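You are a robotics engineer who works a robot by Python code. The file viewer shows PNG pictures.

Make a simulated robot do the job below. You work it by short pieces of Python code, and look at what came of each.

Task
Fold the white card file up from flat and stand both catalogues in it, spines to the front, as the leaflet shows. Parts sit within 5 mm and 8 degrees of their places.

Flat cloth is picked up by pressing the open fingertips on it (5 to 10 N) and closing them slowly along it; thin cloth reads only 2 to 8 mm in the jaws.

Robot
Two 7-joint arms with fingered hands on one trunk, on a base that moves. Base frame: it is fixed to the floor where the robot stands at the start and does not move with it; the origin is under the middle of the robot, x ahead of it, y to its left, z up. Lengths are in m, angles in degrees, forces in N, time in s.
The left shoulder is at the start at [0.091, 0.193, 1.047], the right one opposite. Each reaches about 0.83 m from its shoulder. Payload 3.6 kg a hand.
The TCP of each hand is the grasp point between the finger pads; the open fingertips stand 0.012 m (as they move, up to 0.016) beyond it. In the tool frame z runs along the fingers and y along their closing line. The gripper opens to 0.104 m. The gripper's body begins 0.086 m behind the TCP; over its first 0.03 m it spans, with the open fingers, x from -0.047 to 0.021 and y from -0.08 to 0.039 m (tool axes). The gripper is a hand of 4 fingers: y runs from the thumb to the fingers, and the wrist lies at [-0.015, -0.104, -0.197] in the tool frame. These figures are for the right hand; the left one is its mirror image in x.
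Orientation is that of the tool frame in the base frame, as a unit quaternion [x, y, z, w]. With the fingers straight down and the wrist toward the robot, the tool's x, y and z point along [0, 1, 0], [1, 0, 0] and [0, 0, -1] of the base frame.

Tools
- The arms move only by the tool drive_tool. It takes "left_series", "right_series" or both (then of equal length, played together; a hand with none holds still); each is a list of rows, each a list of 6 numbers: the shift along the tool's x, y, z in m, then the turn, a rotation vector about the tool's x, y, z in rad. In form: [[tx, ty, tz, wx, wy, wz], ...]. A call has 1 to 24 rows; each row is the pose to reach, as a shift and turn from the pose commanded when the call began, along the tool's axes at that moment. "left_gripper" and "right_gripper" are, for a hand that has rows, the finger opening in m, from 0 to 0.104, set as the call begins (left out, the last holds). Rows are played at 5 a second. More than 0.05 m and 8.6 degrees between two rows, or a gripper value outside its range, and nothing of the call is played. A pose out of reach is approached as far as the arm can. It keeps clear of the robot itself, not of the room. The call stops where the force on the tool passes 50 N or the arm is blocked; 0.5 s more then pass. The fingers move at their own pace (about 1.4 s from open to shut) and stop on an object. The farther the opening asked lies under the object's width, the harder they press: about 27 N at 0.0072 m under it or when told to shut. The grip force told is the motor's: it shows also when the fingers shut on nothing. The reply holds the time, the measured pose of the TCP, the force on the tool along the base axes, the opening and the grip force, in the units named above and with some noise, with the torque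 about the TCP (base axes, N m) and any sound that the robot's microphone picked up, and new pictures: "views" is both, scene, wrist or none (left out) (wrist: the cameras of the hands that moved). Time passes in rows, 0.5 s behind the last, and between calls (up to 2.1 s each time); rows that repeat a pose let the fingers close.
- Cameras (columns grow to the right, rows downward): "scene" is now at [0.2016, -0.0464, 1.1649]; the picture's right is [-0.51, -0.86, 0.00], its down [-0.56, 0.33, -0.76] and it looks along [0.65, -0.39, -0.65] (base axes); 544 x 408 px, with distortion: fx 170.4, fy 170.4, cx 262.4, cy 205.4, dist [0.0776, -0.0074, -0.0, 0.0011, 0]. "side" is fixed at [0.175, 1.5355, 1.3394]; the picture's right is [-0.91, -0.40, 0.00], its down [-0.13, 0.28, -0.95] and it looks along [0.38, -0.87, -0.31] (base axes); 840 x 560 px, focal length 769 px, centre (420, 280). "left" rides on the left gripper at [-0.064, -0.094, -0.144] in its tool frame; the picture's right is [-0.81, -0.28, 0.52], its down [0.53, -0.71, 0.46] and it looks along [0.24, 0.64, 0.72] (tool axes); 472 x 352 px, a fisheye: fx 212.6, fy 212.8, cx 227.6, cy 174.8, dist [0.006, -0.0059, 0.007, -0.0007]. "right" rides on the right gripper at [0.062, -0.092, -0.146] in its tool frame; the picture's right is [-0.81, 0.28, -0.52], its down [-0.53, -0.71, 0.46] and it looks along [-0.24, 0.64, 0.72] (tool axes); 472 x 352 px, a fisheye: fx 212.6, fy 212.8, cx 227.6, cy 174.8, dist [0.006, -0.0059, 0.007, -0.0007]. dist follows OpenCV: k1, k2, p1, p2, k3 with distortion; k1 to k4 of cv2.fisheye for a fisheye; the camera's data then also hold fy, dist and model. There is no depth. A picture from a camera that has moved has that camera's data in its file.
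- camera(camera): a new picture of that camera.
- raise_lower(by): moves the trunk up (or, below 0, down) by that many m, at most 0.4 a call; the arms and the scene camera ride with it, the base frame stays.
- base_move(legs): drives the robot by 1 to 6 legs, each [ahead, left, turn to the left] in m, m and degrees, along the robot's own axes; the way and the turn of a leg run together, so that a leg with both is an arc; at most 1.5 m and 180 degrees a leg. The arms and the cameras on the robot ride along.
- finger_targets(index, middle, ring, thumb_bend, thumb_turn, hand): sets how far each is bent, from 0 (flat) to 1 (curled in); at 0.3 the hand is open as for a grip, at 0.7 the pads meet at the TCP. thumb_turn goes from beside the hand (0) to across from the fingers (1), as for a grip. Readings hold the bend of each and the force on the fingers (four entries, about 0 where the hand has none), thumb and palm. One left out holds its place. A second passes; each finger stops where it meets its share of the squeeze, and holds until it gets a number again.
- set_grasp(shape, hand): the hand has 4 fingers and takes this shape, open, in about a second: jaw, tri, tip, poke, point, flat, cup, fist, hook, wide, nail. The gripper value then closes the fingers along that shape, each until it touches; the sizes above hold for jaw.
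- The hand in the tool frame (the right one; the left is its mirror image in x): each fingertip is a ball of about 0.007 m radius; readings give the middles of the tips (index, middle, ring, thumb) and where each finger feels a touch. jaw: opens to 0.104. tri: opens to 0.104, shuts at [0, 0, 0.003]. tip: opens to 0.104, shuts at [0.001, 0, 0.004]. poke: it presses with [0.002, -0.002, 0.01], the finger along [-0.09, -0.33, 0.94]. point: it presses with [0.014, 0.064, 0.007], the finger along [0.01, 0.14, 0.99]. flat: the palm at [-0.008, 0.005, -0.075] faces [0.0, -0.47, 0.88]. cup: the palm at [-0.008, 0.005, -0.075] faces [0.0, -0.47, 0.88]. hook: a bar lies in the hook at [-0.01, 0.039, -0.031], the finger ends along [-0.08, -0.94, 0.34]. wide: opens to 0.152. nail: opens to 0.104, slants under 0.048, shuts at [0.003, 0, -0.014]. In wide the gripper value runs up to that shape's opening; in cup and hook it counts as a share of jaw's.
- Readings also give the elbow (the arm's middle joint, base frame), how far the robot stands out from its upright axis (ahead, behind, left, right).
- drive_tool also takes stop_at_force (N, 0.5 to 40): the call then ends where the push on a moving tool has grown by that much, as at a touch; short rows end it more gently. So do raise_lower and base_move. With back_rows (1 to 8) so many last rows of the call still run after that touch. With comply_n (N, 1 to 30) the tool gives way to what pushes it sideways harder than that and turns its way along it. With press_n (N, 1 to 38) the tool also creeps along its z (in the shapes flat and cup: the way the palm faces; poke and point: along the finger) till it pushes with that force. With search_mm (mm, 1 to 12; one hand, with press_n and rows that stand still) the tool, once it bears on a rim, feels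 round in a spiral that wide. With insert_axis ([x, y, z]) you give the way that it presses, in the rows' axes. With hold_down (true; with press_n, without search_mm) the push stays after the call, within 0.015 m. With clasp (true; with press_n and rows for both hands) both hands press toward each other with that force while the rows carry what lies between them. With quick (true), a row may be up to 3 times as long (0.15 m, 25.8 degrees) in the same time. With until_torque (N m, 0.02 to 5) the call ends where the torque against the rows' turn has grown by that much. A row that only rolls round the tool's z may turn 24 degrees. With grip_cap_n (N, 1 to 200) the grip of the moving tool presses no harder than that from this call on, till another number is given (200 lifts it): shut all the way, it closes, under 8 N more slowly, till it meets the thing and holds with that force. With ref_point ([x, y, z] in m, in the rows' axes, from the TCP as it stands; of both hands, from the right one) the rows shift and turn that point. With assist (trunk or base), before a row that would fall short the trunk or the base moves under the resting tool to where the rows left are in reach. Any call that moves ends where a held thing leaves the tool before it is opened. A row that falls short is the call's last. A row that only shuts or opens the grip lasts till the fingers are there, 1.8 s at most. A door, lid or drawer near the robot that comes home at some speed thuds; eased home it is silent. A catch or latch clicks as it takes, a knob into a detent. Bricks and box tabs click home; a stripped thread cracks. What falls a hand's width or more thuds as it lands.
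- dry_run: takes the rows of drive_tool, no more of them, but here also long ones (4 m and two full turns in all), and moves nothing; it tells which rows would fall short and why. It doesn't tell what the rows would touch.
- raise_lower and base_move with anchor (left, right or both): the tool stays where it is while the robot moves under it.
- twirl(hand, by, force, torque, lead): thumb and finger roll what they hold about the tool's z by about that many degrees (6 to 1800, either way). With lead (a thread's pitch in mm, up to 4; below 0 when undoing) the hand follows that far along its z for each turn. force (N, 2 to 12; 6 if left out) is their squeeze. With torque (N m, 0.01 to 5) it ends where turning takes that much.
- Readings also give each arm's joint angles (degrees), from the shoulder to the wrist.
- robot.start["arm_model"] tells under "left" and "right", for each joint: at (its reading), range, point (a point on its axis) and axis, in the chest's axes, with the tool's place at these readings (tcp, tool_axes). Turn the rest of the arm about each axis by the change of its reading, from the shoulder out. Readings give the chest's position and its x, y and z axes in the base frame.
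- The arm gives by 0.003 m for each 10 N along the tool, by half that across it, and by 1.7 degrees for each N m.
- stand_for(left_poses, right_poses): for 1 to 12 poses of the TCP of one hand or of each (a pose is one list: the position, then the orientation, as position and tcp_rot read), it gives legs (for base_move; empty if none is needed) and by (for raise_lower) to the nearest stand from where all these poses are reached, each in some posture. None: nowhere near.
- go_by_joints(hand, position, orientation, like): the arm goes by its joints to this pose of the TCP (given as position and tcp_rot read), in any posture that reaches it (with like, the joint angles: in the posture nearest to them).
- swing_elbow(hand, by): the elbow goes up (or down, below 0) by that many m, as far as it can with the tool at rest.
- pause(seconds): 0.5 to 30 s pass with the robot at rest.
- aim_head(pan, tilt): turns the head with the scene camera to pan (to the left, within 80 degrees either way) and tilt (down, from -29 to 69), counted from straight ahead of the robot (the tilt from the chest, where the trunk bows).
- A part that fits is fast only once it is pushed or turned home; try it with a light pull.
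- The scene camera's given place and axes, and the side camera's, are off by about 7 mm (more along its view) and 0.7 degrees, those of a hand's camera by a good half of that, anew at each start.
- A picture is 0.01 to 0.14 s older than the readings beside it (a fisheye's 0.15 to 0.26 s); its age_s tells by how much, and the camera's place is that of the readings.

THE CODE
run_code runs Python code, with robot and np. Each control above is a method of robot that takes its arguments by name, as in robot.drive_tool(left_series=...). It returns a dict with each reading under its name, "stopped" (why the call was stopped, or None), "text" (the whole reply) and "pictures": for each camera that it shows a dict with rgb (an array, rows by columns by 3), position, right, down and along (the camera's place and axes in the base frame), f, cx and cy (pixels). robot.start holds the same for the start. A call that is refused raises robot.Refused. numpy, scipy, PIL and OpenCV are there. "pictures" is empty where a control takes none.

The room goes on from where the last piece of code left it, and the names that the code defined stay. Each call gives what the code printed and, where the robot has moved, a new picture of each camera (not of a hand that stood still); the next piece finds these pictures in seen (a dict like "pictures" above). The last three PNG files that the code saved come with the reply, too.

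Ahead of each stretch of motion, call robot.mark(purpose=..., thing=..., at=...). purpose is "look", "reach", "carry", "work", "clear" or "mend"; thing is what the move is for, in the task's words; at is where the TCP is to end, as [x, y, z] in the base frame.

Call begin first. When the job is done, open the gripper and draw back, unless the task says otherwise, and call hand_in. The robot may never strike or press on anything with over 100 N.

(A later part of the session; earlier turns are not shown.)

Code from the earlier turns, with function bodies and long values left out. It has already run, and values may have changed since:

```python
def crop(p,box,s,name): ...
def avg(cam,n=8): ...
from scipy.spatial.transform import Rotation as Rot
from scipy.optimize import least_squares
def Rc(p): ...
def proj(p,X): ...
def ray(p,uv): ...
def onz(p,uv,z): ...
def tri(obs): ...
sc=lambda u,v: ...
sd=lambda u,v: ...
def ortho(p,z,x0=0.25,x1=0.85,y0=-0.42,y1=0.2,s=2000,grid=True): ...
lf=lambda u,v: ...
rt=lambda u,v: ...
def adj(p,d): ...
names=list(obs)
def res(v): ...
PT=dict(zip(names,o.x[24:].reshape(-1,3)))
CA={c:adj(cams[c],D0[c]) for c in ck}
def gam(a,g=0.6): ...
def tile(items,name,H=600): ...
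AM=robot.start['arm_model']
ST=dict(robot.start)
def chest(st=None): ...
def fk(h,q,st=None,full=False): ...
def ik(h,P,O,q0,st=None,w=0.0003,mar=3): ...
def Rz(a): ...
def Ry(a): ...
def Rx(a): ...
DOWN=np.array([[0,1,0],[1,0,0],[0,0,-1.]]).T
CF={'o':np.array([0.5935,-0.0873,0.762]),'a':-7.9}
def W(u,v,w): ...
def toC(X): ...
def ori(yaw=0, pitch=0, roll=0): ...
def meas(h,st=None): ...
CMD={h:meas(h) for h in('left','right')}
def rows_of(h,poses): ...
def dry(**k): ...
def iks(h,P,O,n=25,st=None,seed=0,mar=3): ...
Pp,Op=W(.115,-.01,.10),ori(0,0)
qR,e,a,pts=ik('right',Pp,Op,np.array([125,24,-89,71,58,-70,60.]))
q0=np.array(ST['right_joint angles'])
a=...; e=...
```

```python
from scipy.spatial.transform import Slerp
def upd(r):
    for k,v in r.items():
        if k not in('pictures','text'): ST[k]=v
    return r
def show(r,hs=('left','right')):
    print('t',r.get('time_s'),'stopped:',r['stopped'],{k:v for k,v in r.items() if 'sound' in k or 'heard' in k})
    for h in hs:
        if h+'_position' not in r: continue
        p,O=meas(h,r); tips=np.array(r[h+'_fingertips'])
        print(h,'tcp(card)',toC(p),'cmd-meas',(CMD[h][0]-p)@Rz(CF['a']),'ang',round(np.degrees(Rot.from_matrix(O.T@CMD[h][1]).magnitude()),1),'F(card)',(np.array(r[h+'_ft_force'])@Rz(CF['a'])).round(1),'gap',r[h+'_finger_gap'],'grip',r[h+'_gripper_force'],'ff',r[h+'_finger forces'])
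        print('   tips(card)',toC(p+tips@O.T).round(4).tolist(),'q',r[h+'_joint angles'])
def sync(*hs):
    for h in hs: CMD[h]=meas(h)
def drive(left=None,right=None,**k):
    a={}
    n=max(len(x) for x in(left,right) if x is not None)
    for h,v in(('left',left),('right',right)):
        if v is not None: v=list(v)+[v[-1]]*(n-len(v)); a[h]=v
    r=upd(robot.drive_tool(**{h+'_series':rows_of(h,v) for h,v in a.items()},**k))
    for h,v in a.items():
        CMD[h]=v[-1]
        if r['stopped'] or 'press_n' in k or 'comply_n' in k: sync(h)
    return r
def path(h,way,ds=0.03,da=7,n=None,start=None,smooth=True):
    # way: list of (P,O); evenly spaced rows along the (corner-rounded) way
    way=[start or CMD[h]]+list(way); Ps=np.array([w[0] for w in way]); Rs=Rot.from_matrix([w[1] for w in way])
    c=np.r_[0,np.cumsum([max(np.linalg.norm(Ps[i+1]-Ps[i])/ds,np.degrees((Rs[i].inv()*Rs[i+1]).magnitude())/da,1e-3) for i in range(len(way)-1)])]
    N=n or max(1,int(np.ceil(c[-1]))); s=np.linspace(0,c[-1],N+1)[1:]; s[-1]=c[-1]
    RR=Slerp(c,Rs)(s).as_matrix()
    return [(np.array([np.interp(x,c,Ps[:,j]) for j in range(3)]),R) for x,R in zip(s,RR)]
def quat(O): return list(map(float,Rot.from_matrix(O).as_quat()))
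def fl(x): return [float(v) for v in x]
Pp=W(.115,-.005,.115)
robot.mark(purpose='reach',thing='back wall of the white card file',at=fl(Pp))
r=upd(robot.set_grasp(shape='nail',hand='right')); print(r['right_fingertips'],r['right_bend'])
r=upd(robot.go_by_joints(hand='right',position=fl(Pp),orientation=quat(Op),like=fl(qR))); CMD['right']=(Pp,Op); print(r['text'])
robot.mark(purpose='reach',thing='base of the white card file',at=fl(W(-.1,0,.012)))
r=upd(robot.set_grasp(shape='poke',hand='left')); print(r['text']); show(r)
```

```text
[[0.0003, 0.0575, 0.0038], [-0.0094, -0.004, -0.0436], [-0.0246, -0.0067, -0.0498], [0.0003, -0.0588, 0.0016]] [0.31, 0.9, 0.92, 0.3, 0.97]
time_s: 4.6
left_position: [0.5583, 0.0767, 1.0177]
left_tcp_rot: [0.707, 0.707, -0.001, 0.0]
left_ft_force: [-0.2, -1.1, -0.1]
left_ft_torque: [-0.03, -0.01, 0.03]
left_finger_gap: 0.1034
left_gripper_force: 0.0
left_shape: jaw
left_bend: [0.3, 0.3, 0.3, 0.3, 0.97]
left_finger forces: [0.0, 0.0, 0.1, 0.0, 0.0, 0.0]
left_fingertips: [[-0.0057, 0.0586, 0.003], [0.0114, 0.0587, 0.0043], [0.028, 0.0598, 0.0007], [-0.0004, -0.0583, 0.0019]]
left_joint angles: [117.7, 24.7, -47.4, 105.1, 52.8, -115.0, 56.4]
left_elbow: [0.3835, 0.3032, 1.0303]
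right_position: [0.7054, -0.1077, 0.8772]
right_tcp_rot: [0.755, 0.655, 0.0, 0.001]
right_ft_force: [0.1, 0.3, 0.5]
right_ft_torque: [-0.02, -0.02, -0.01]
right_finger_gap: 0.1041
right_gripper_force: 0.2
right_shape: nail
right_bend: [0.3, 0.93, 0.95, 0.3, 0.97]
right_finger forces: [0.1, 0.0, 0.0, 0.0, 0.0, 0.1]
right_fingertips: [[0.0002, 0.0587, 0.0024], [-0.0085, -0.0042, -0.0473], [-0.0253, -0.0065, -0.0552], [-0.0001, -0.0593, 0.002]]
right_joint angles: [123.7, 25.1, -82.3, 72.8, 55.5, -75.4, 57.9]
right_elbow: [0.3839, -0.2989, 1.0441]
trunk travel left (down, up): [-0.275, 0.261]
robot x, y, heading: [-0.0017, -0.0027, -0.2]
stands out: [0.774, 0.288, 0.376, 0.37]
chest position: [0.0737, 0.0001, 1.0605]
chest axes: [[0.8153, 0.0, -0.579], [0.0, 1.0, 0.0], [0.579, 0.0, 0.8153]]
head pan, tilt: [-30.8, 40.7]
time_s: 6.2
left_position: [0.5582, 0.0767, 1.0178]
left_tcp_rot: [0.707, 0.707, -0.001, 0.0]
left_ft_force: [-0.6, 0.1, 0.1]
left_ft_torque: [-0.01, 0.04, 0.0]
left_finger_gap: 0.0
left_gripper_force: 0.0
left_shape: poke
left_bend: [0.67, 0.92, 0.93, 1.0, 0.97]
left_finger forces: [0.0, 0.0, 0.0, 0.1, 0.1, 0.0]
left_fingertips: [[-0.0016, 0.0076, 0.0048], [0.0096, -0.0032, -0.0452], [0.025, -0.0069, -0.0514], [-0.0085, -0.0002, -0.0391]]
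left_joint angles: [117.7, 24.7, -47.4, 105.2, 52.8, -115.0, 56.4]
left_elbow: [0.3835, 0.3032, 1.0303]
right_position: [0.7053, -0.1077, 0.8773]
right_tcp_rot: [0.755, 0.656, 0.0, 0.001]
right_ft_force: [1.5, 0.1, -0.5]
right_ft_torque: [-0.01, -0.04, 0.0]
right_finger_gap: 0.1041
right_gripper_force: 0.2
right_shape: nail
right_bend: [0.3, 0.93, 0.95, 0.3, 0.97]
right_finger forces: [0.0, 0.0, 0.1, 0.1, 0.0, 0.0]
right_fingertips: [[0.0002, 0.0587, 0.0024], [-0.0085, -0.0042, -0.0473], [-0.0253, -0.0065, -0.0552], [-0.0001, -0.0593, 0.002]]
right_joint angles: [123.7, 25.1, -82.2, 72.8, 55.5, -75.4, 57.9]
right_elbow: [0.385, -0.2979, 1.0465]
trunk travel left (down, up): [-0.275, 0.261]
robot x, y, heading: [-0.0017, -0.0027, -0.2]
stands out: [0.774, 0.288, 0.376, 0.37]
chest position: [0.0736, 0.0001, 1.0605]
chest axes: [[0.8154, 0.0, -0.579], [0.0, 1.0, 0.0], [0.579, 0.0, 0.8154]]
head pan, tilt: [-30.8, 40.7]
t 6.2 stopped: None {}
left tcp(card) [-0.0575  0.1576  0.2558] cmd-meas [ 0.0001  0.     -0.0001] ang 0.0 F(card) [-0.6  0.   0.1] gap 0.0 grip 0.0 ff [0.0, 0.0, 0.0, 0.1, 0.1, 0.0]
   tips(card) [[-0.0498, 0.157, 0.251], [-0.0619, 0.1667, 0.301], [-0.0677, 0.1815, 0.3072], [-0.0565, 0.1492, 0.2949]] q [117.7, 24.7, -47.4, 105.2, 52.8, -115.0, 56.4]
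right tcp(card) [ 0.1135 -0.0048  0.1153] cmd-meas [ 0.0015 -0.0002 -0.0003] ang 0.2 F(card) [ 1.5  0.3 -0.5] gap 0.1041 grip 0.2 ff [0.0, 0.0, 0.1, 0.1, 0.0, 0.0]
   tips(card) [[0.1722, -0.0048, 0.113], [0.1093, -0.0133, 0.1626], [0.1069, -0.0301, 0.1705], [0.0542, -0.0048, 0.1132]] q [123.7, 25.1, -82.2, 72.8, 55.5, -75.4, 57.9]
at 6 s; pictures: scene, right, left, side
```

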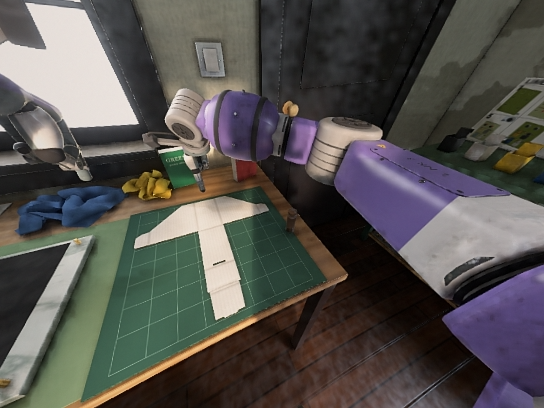

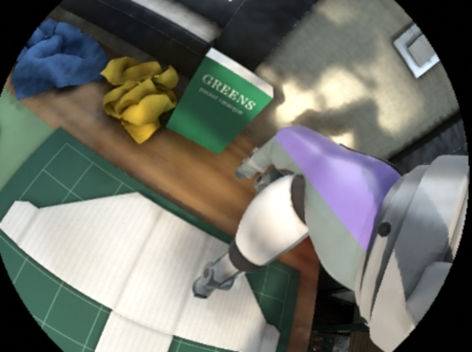

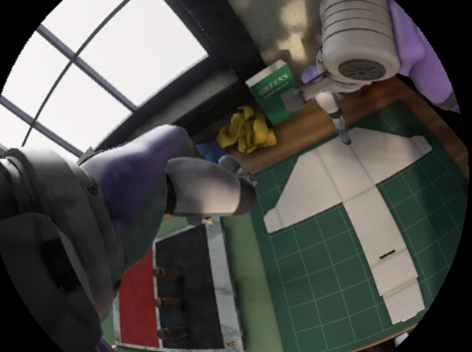

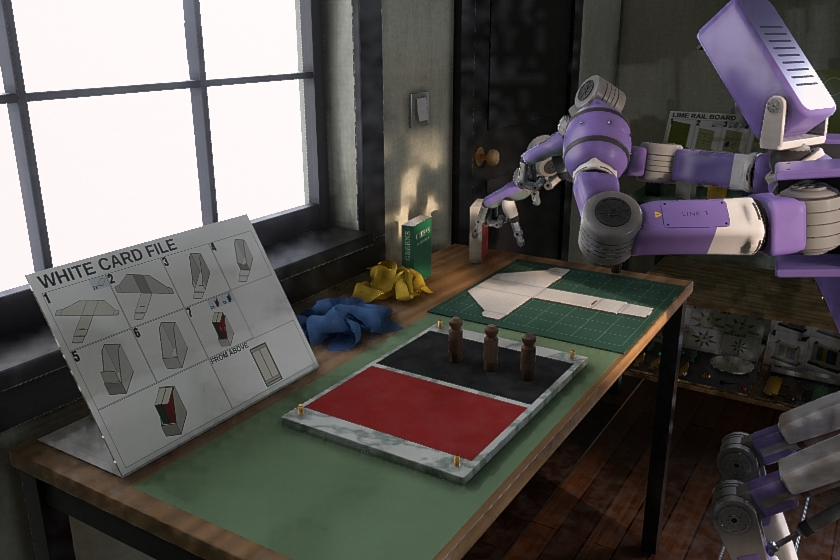

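```python
OL=ori(-65,20); tipL=np.array([-.0016,.0076,.0048])
PL=W(-.10,0,.025)-OL@tipL
OR=ori(0,-12); PR=W(.14,0,.022)
pl=path('left',[(W(-.115,.05,.11),ori(-45,18)),(PL,OL)],ds=.025); pr=path('right',[(PR,OR)],n=len(pl)); print(len(pl))
r=dry(left=pl,right=pr)
if 'short' not in r['text']:
    robot.mark(purpose='reach',thing='base and back wall of the white card file',at=fl(PR))
    r=drive(left=pl,right=pr,right_gripper=0.03); show(r); print(r['right_fingertips'],r['right_bend'],r['left_fingertips'],r['left_elbow'])
    R1=avg('right',6); L1=avg('left',6); S1=avg('side',6)
    crop(R1,(100,120,360,352),4,'r.png'); crop(L1,(100,0,472,352),3,'l.png'); crop(gam(S1['rgb']),(440,180,660,330),5,'s.png')
```

```text
12
every row is in reach
left fingertips at the last pose, as now bent (base frame): [[0.494, -0.072, 0.786], [0.497, -0.043, 0.83], [0.51, -0.033, 0.835], [0.481, -0.053, 0.825]]
right fingertips at the last pose, as now bent (base frame): [[0.788, -0.114, 0.77], [0.737, -0.116, 0.831], [0.733, -0.132, 0.839], [0.674, -0.098, 0.795]]
t 9.2 stopped: None {}
left tcp(card) [-0.1027  0.0093  0.0258] cmd-meas [ 0.0005 -0.0006  0.0011] ang 0.2 F(card) [-0.2 -0.2 -0.8] gap 0.0 grip 0.1 ff [0.0, 0.1, 0.0, 0.0, 0.0, 0.0]
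   tips(card) [[-0.1046, 0.0059, 0.0236], [-0.1029, 0.0309, 0.069], [-0.091, 0.0427, 0.0749], [-0.1152, 0.0217, 0.0631]] q [87.7, 34.0, -63.4, 109.2, 71.3, -45.7, -11.2]
right tcp(card) [ 0.1396 -0.0001  0.022 ] cmd-meas [0.0004 0.0001 0.    ] ang 0.2 F(card) [-0.1  0.1 -0.3] gap 0.0314 grip 0.0 ff [0.0, 0.0, 0.0, 0.0, 0.0, 0.1]
   tips(card) [[0.1638, 0.002, 0.0311], [0.1455, -0.0085, 0.0691], [0.1449, -0.0253, 0.0774], [0.1203, 0.0019, 0.0415]] q [118.1, 10.0, -81.7, 37.7, 64.9, -68.4, 38.1]
[[0.002, 0.0217, -0.014], [-0.0085, -0.0042, -0.0473], [-0.0253, -0.0065, -0.0552], [0.002, -0.023, -0.015]] [0.7, 0.93, 0.95, 0.5, 1.0] [[-0.0031, 0.0014, 0.0029], [0.0089, -0.0036, -0.0473], [0.0247, -0.0069, -0.0549], [-0.0061, -0.0027, -0.0407]] [0.3166, 0.3486, 0.8888]
at 9 s; pictures: scene, right, left, side, r.png, l.png, s.png
```

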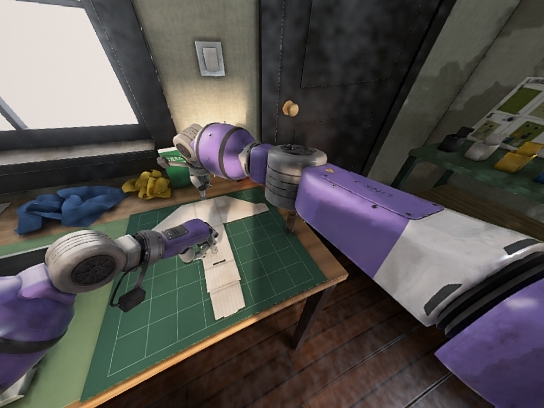

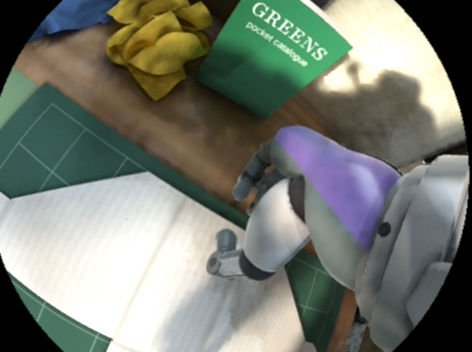

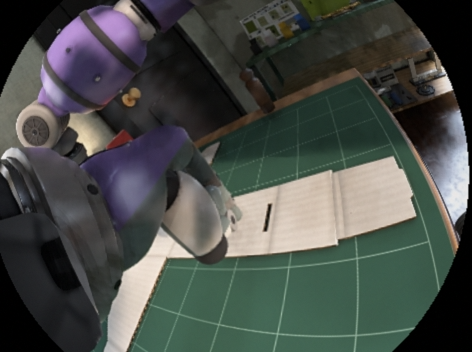

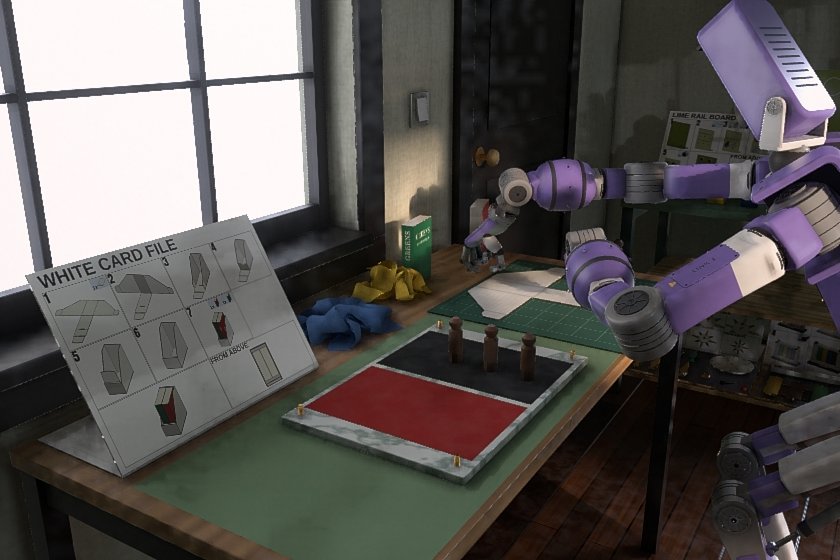

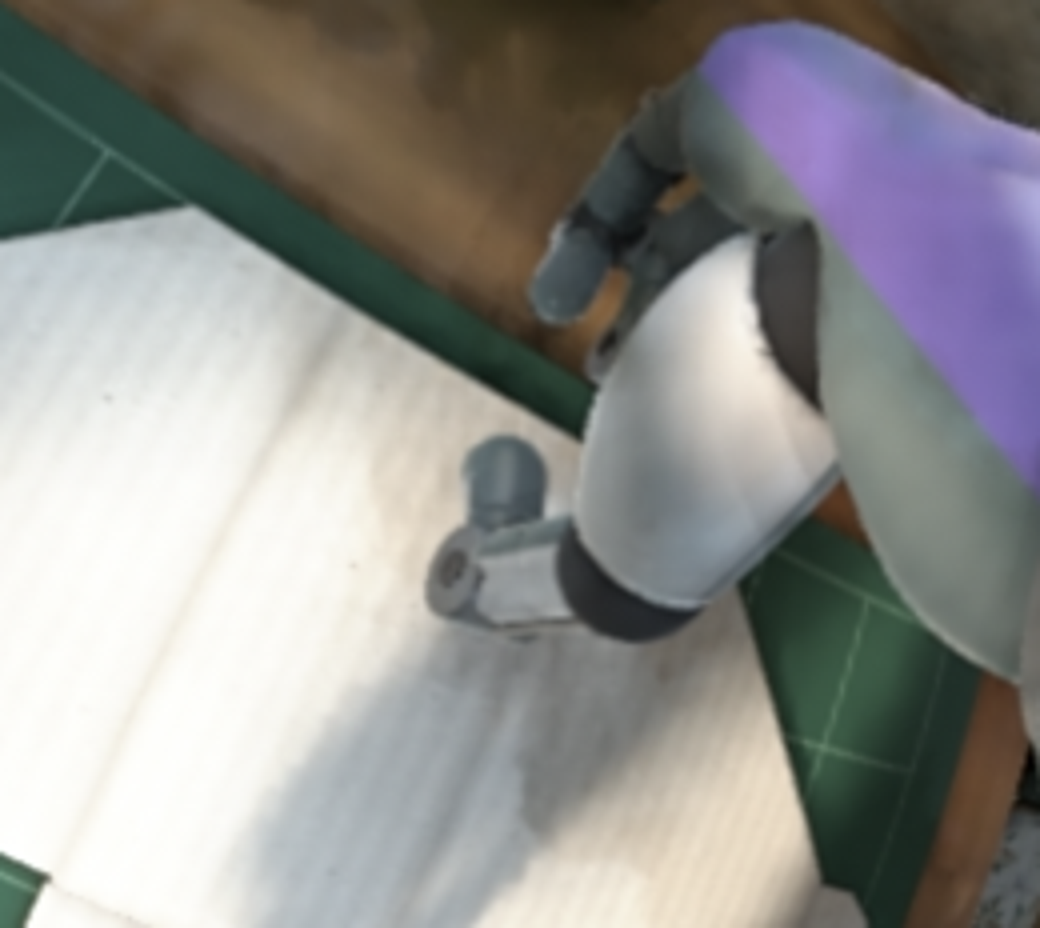

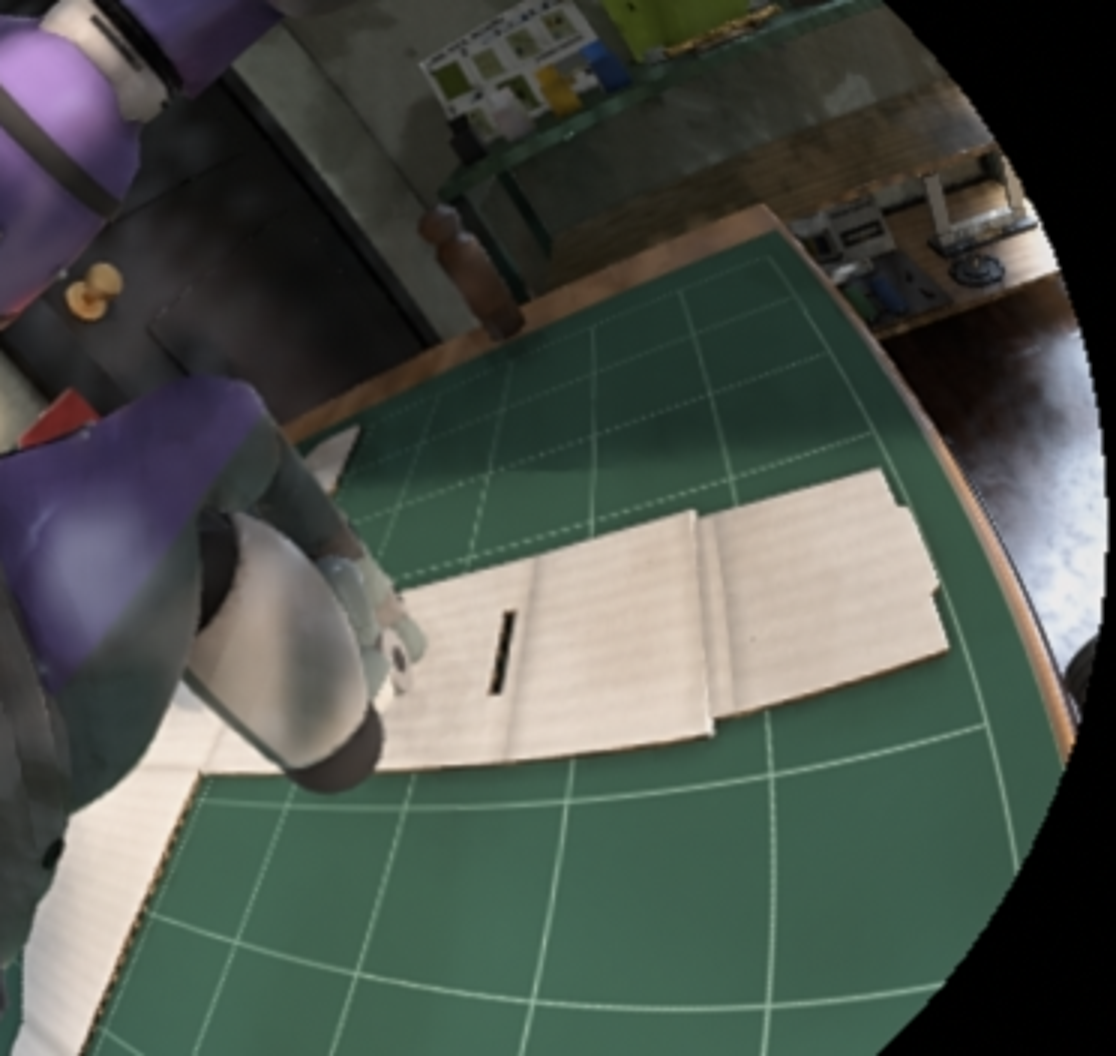

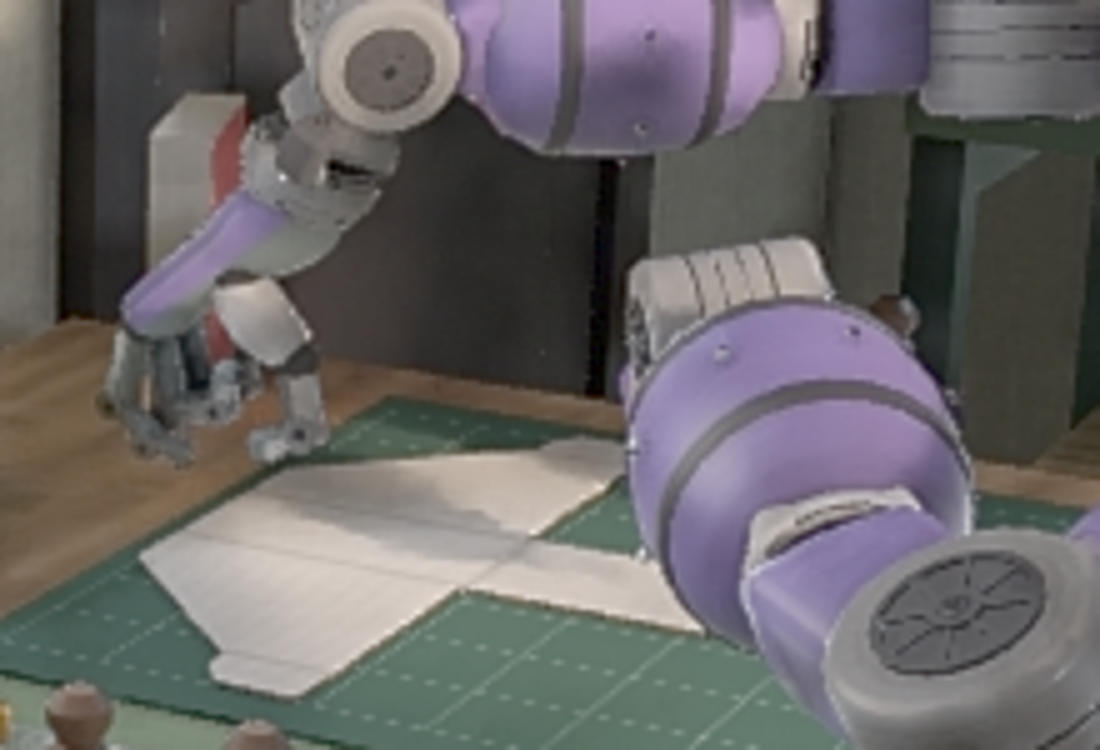

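```python
for uv in [(455,362),(490,371),(528,380)]: print('peg',onz(CA['S'],uv,0.775))
print('peg right',tri([(CA['C'],sc(762,443)),(CA['R'],rt(520,893))])[0], tri([(CA['C'],sc(771,362)),(CA['R'],rt(537,850))])[0])
def hold(h,n=8,drop=0.008,rows=7,shift=(0,0,0)):
    p,O=CMD[h]; p2=p+np.array([0,0,-drop])+np.array(shift)
    return drive(**{h:[(p2,O)]*rows},press_n=n,hold_down=True,insert_axis=fl(O.T@np.array([0,0,-1.])))
robot.mark(purpose='work',thing='hold down the base of the white card file',at=fl(W(-.10,.005,.011)))
r=hold('left',8,shift=Rz(CF['a'])@np.array([.003,-.004,0])); print(r['text'][:400]); show(r,['left'])
p,O=CMD['right']
robot.mark(purpose='reach',thing='far edge of the back wall',at=fl(W(.135,0,-.002)))
d=Rz(CF['a'])
pr=[(p+d@np.array([-.004,0,-.012]),O)]+[(p+d@np.array([-.005,0,-.012-.003*i]),O) for i in range(1,8)]
r=drive(right=pr,stop_at_force=2.5); print(r['text'][:300]); show(r)
```

```text
peg [[0.6212 0.3693 0.775 ]]
peg [[0.5524 0.3802 0.775 ]]
peg [[0.4824 0.3885 0.775 ]]
peg right [ 0.4603 -0.2926  0.7627] [ 0.4606 -0.2899  0.8472]
time_s: 11.1
left_position: [0.4945, -0.0684, 0.777]
left_tcp_rot: [0.974, 0.146, 0.028, 0.173]
left_ft_force: [-1.6, 1.5, 8.1]
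left_mean force: [-0.49, 0.76, 6.67]
left_still pressing with: 8
left_ft_torque: [-0.04, 0.03, 0.01]
left_finger_gap: 0.0
left_gripper_force: 0.1
left_shape: poke
left_bend: [0.71, 0.93, 0.95, 1.0, 1.0]
left_finger forces: [7.4, 0.1, 0.0, 0.1, 0.0, 0.0]
left_fingertips: [
t 11.1 stopped: None {}
left tcp(card) [-0.1007  0.0051  0.015 ] cmd-meas [0. 0. 0.] ang 0.0 F(card) [-1.8  1.3  8.1] gap 0.0 grip 0.1 ff [7.4, 0.1, 0.0, 0.1, 0.0, 0.0]
   tips(card) [[-0.1017, 0.0032, 0.0122], [-0.1011, 0.0267, 0.0582], [-0.0892, 0.0385, 0.0642], [-0.1133, 0.0175, 0.0522]] q [86.7, 32.8, -64.1, 107.4, 70.3, -44.6, -12.3]
time_s: 13.2
left_position: [0.4944, -0.068, 0.7771]
left_tcp_rot: [0.974, 0.145, 0.028, 0.173]
left_ft_force: [-1.7, 2.3, 7.4]
left_still pressing with: 8
left_ft_torque: [-0.02, 0.03, 0.01]
left_finger_gap: 0.0
left_gripper_force: 0.0
left_shape: poke
left_bend: [0.71, 0.93, 0.95, 1.0, 1.0]
left_f
t 13.2 stopped: stopped in row 6 (right hand): the force on the tool changed by as much as was asked; the commanded pose now lies on the row's line, as far along as the tool got {}
left tcp(card) [-0.1008  0.0055  0.0151] cmd-meas [ 0.0002 -0.0004 -0.0001] ang 0.1 F(card) [-2.   2.   7.4] gap 0.0 grip 0.0 ff [7.3, 0.0, 0.0, 0.0, 0.0, 0.0]
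   tips(card) [[-0.1019, 0.0036, 0.0123], [-0.1012, 0.027, 0.0583], [-0.0893, 0.0389, 0.0644], [-0.1135, 0.0179, 0.0523]] q [86.7, 32.9, -64.1, 107.4, 70.3, -44.6, -12.3]
right tcp(card) [0.1349 0.0001 0.0003] cmd-meas [0. 0. 0.] ang 0.0 F(card) [1.  0.4 1.3] gap 0.0306 grip 0.0 ff [1.6, 0.0, 0.0, 0.0, 0.1, 0.0]
   tips(card) [[0.159, 0.0022, 0.0095], [0.1405, -0.0084, 0.0474], [0.1399, -0.0252, 0.0557], [0.1154, 0.0021, 0.0197]] q [115.8, 11.1, -81.9, 39.9, 63.3, -66.8, 39.9]
at 13 s; pictures: scene, right, left, side
```

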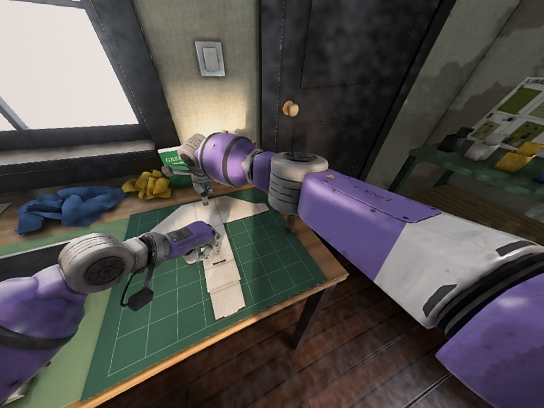

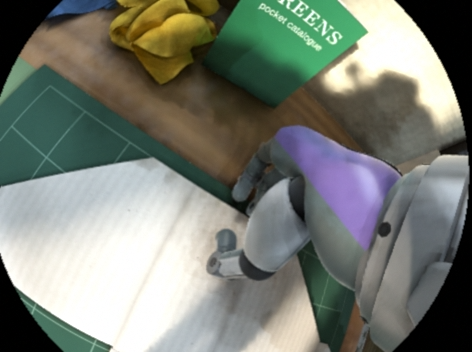

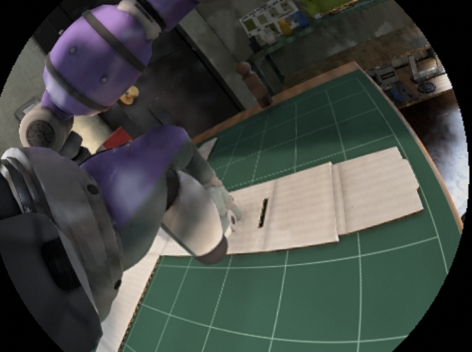

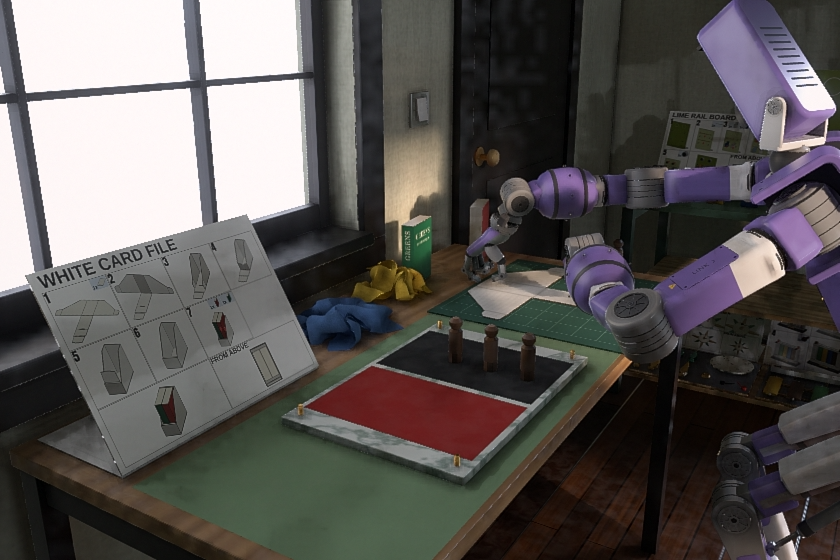

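```python
print(r['text'])
R2=avg('right',6); L2=avg('left',6); S2=avg('side',6); ST2=dict(ST)
crop(R2,(170,130,300,290),7,'r.png'); crop(gam(S2['rgb']),(450,220,540,300),12,'s.png')
```

```text
time_s: 13.2
left_position: [0.4944, -0.068, 0.7771]
left_tcp_rot: [0.974, 0.145, 0.028, 0.173]
left_ft_force: [-1.7, 2.3, 7.4]
left_still pressing with: 8
left_ft_torque: [-0.02, 0.03, 0.01]
left_finger_gap: 0.0
left_gripper_force: 0.0
left_shape: poke
left_bend: [0.71, 0.93, 0.95, 1.0, 1.0]
left_finger forces: [7.3, 0.0, 0.0, 0.0, 0.0, 0.0]
left_fingertips: [[-0.0018, 0.0002, 0.0031], [0.0089, -0.0036, -0.0473], [0.0247, -0.0069, -0.0549], [-0.0061, -0.0027, -0.0407]]
left_touch: [[-0.0046, 0.0022, 0.0112], -, -, -]
left_joint angles: [86.7, 32.9, -64.1, 107.4, 70.3, -44.6, -12.3]
left_elbow: [0.3157, 0.3388, 0.8849]
right_position: [0.7271, -0.1057, 0.7623]
right_tcp_rot: [0.749, 0.654, -0.068, -0.078]
right_ft_force: [1.1, 0.3, 1.3]
right_ft_torque: [-0.02, -0.04, 0.0]
right_finger_gap: 0.0306
right_gripper_force: 0.0
right_shape: nail
right_bend: [0.7, 0.93, 0.95, 0.5, 1.0]
right_finger forces: [1.6, 0.0, 0.0, 0.0, 0.1, 0.0]
right_fingertips: [[0.002, 0.0217, -0.014], [-0.0085, -0.0042, -0.0473], [-0.0253, -0.0065, -0.0552], [0.002, -0.023, -0.015]]
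right_touch: [[0.0046, 0.0256, -0.0074], -, -, -]
right_joint angles: [115.8, 11.1, -81.9, 39.9, 63.3, -66.8, 39.9]
right_elbow: [0.397, -0.2268, 0.9975]
right joints allow a turn about the tool's z of: [20.0, -30.0]
trunk travel left (down, up): [-0.275, 0.261]
robot x, y, heading: [-0.0017, -0.0027, -0.2]
stands out: [0.798, 0.289, 0.411, 0.293]
chest position: [0.0725, 0.0001, 1.0583]
chest axes: [[0.8146, -0.0001, -0.58], [0.0, 1.0, -0.0002], [0.58, 0.0002, 0.8146]]
head pan, tilt: [-30.8, 40.7]
stopped in row 6 (right hand): the force on the tool changed by as much as was asked; the commanded pose now lies on the row's line, as far along as the tool got
at 13 s; pictures: r.png, s.png
```

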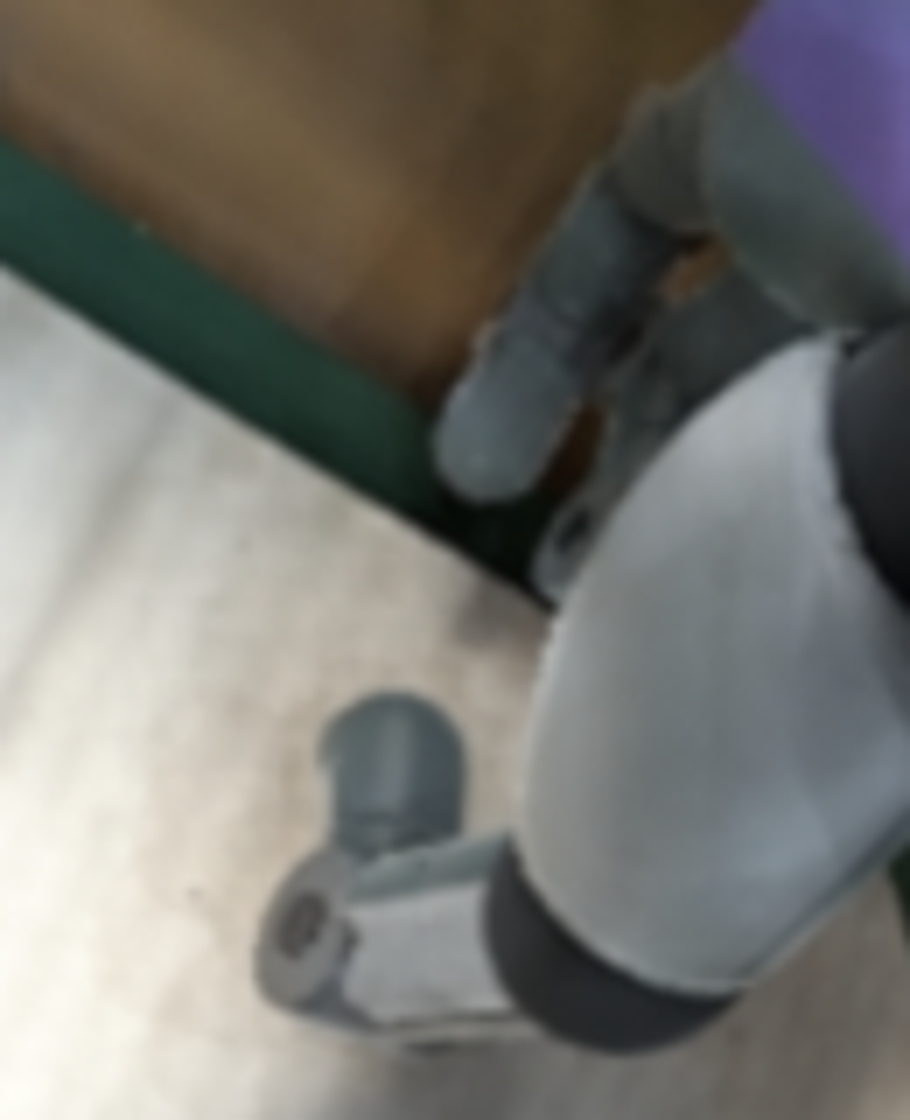

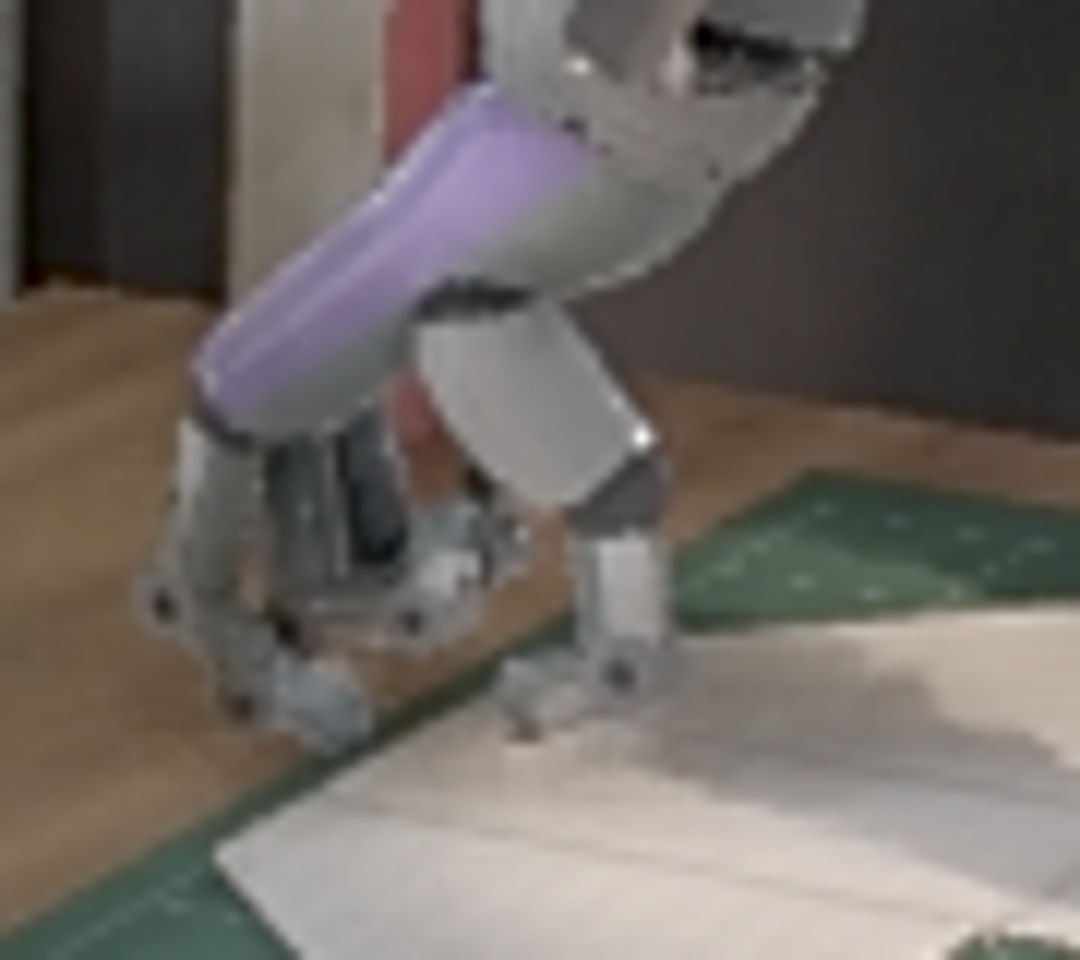

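```python
robot.mark(purpose='reach',thing='far edge of the back wall',at=fl(W(.135,0,-.002)))
r=upd(robot.finger_targets(thumb_turn=0.4,hand='right')); show(r); print(r['right_fingertips'],r['right_bend'],r.get('right_touch'))
crop(gam(avg('side',4)['rgb']),(450,220,540,300),12,'s.png')
```

```text
t 14.4 stopped: None {}
left tcp(card) [-0.1008  0.0055  0.0147] cmd-meas [ 0.0002 -0.0004  0.0003] ang 0.1 F(card) [-0.5  2.1  7.9] gap 0.0 grip 0.0 ff [6.6, 0.0, 0.0, 0.1, 0.0, 0.0]
   tips(card) [[-0.1019, 0.0036, 0.0118], [-0.1013, 0.027, 0.0579], [-0.0894, 0.0389, 0.064], [-0.1136, 0.0179, 0.0519]] q [86.7, 32.9, -64.1, 107.4, 70.3, -44.6, -12.4]
right tcp(card) [0.1349 0.0001 0.0003] cmd-meas [0. 0. 0.] ang 0.1 F(card) [ 0.3 -0.7  1.8] gap 0.0433 grip 0.8 ff [1.9, 0.0, 0.1, 0.0, 0.0, 0.0]
   tips(card) [[0.159, 0.0022, 0.0095], [0.1406, -0.0083, 0.0475], [0.14, -0.0251, 0.0557], [0.1153, 0.037, 0.0259]] q [115.8, 11.1, -81.9, 39.9, 63.3, -66.9, 39.9]
[[0.002, 0.0217, -0.014], [-0.0085, -0.0042, -0.0473], [-0.0253, -0.0065, -0.0552], [0.0369, -0.0244, -0.0211]] [0.7, 0.93, 0.95, 0.5, 0.75] [[0.0042, 0.026, -0.0069], None, None, None]
at 14 s; pictures: scene, right, side, s.png
```

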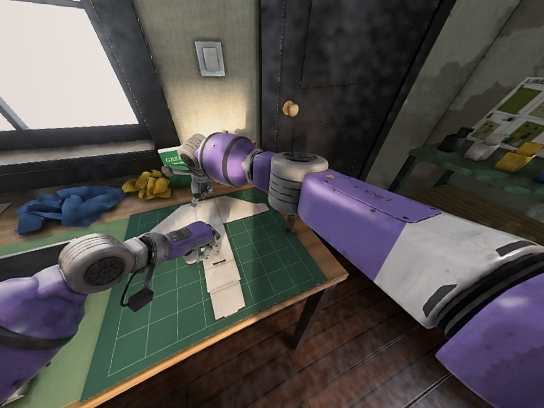

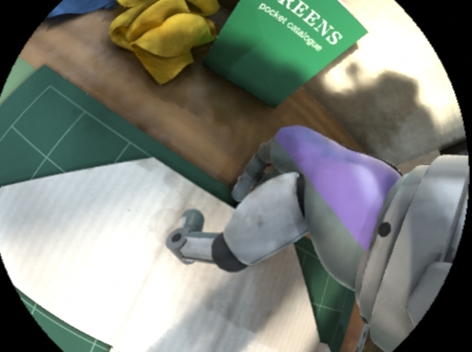

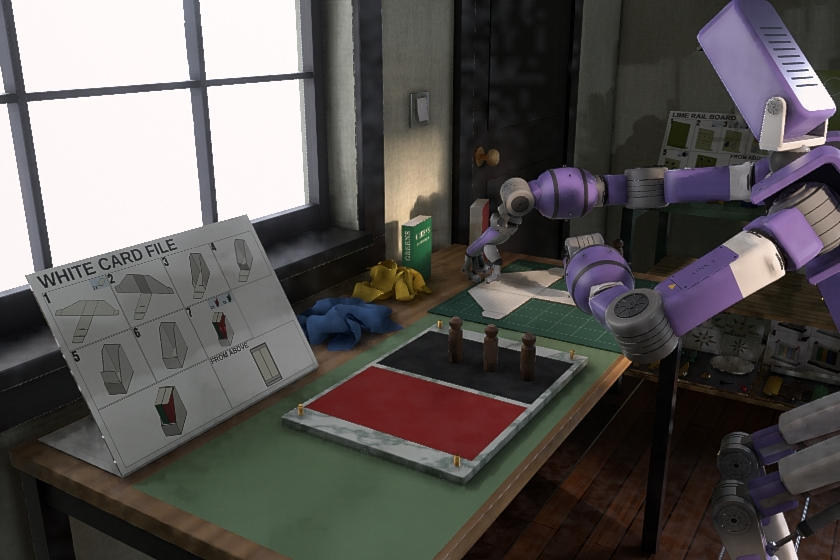

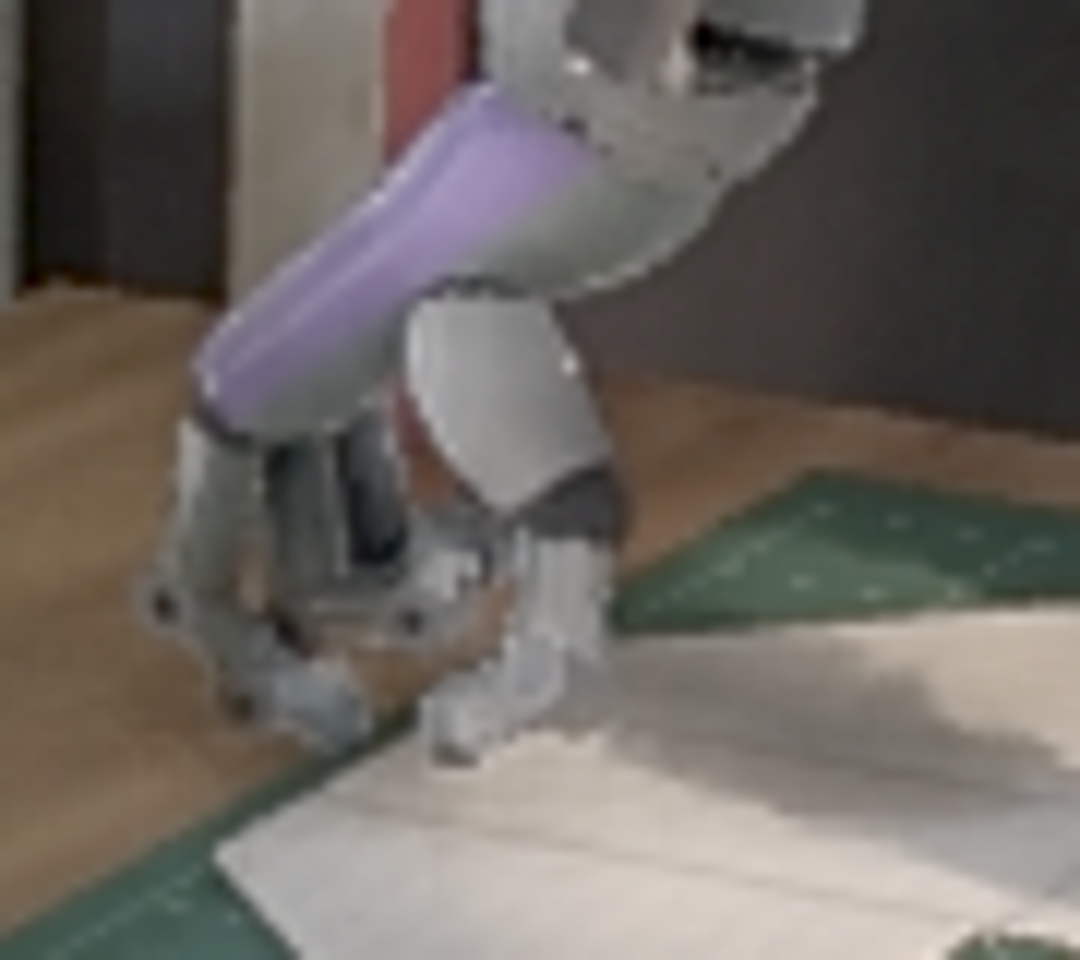

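```python
r=robot.camera(camera='right'); print(r['text'])
```

```text
taken
at 14 s; pictures: none, as the robot has not moved
```

```python
cr=lambda u,v:np.array([170+u/7-.5,130+v/7-.5])
print('edge',toC(onz(R2,[cr(0,262),cr(300,462),cr(520,590)],0.767)),'tip proj',(proj(R2,meas('right',ST2)[0]+meas('right',ST2)[1]@np.array([.002,.0217,-.014]))[0]+.5-[170,130])*7)
tipR=np.array([.002,.0217,-.014])
def at_tip(X,O,t): return (np.array(X)-O@t,O)
robot.mark(purpose='work',thing='get the nail under the back wall',at=fl(W(.125,0,-.004)))
pr=[at_tip(W(u,.002,.009),ori(0,p),tipR) for u,p in [(.159,-8),(.158,-4),(.157,0)]]
pr+=[at_tip(W(u,.002,.009),ori(0,0),tipR) for u in np.arange(.155,.1405,-.002)]
r=drive(right=pr,stop_at_force=5); show(r); print(r['right_fingertips'],r['right_bend'],r.get('right_touch'))
crop(gam(avg('side',4)['rgb']),(450,220,540,300),12,'s.png'); crop(avg('right',4),(170,130,300,290),7,'r.png')
```

```text
edge [[ 0.1437  0.061   0.005 ]
 [ 0.1427  0.0191  0.005 ]
 [ 0.1434 -0.0134  0.005 ]] tip proj [483.2737 413.546 ]
t 17.0 stopped: stopped in row 11 (right hand): the force on the tool changed by as much as was asked; the commanded pose now lies on the row's line, as far along as the tool got {}
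left tcp(card) [-0.0994  0.0058  0.0146] cmd-meas [-0.0012 -0.0007  0.0004] ang 0.2 F(card) [-0.6 -0.3  7. ] gap 0.0 grip 0.2 ff [7.6, 0.1, 0.0, 0.1, 0.0, 0.0]
   tips(card) [[-0.1012, 0.0035, 0.0123], [-0.0998, 0.0274, 0.0578], [-0.0879, 0.0392, 0.0638], [-0.1121, 0.0183, 0.0518]] q [86.6, 33.0, -64.0, 107.6, 70.3, -44.6, -12.3]
right tcp(card) [ 0.1257 -0.     -0.0021] cmd-meas [0. 0. 0.] ang 0.0 F(card) [3.2 1.2 1.6] gap 0.066 grip 1.8 ff [3.8, 0.0, 0.1, 0.0, 0.0, 0.1]
   tips(card) [[0.151, 0.0021, 0.0108], [0.1216, -0.0086, 0.0452], [0.1193, -0.0254, 0.0531], [0.1106, 0.0648, 0.0395]] q [113.3, 21.9, -85.6, 65.4, 48.3, -63.9, 60.4]
[[0.0023, 0.0253, -0.013], [-0.0085, -0.0042, -0.0473], [-0.0253, -0.0065, -0.0552], [0.0649, -0.0155, -0.0414]] [0.66, 0.93, 0.95, 0.5, 0.36] [[0.0008, 0.0214, -0.0079], None, None, None]
at 17 s; pictures: scene, right, side, s.png, r.png
```

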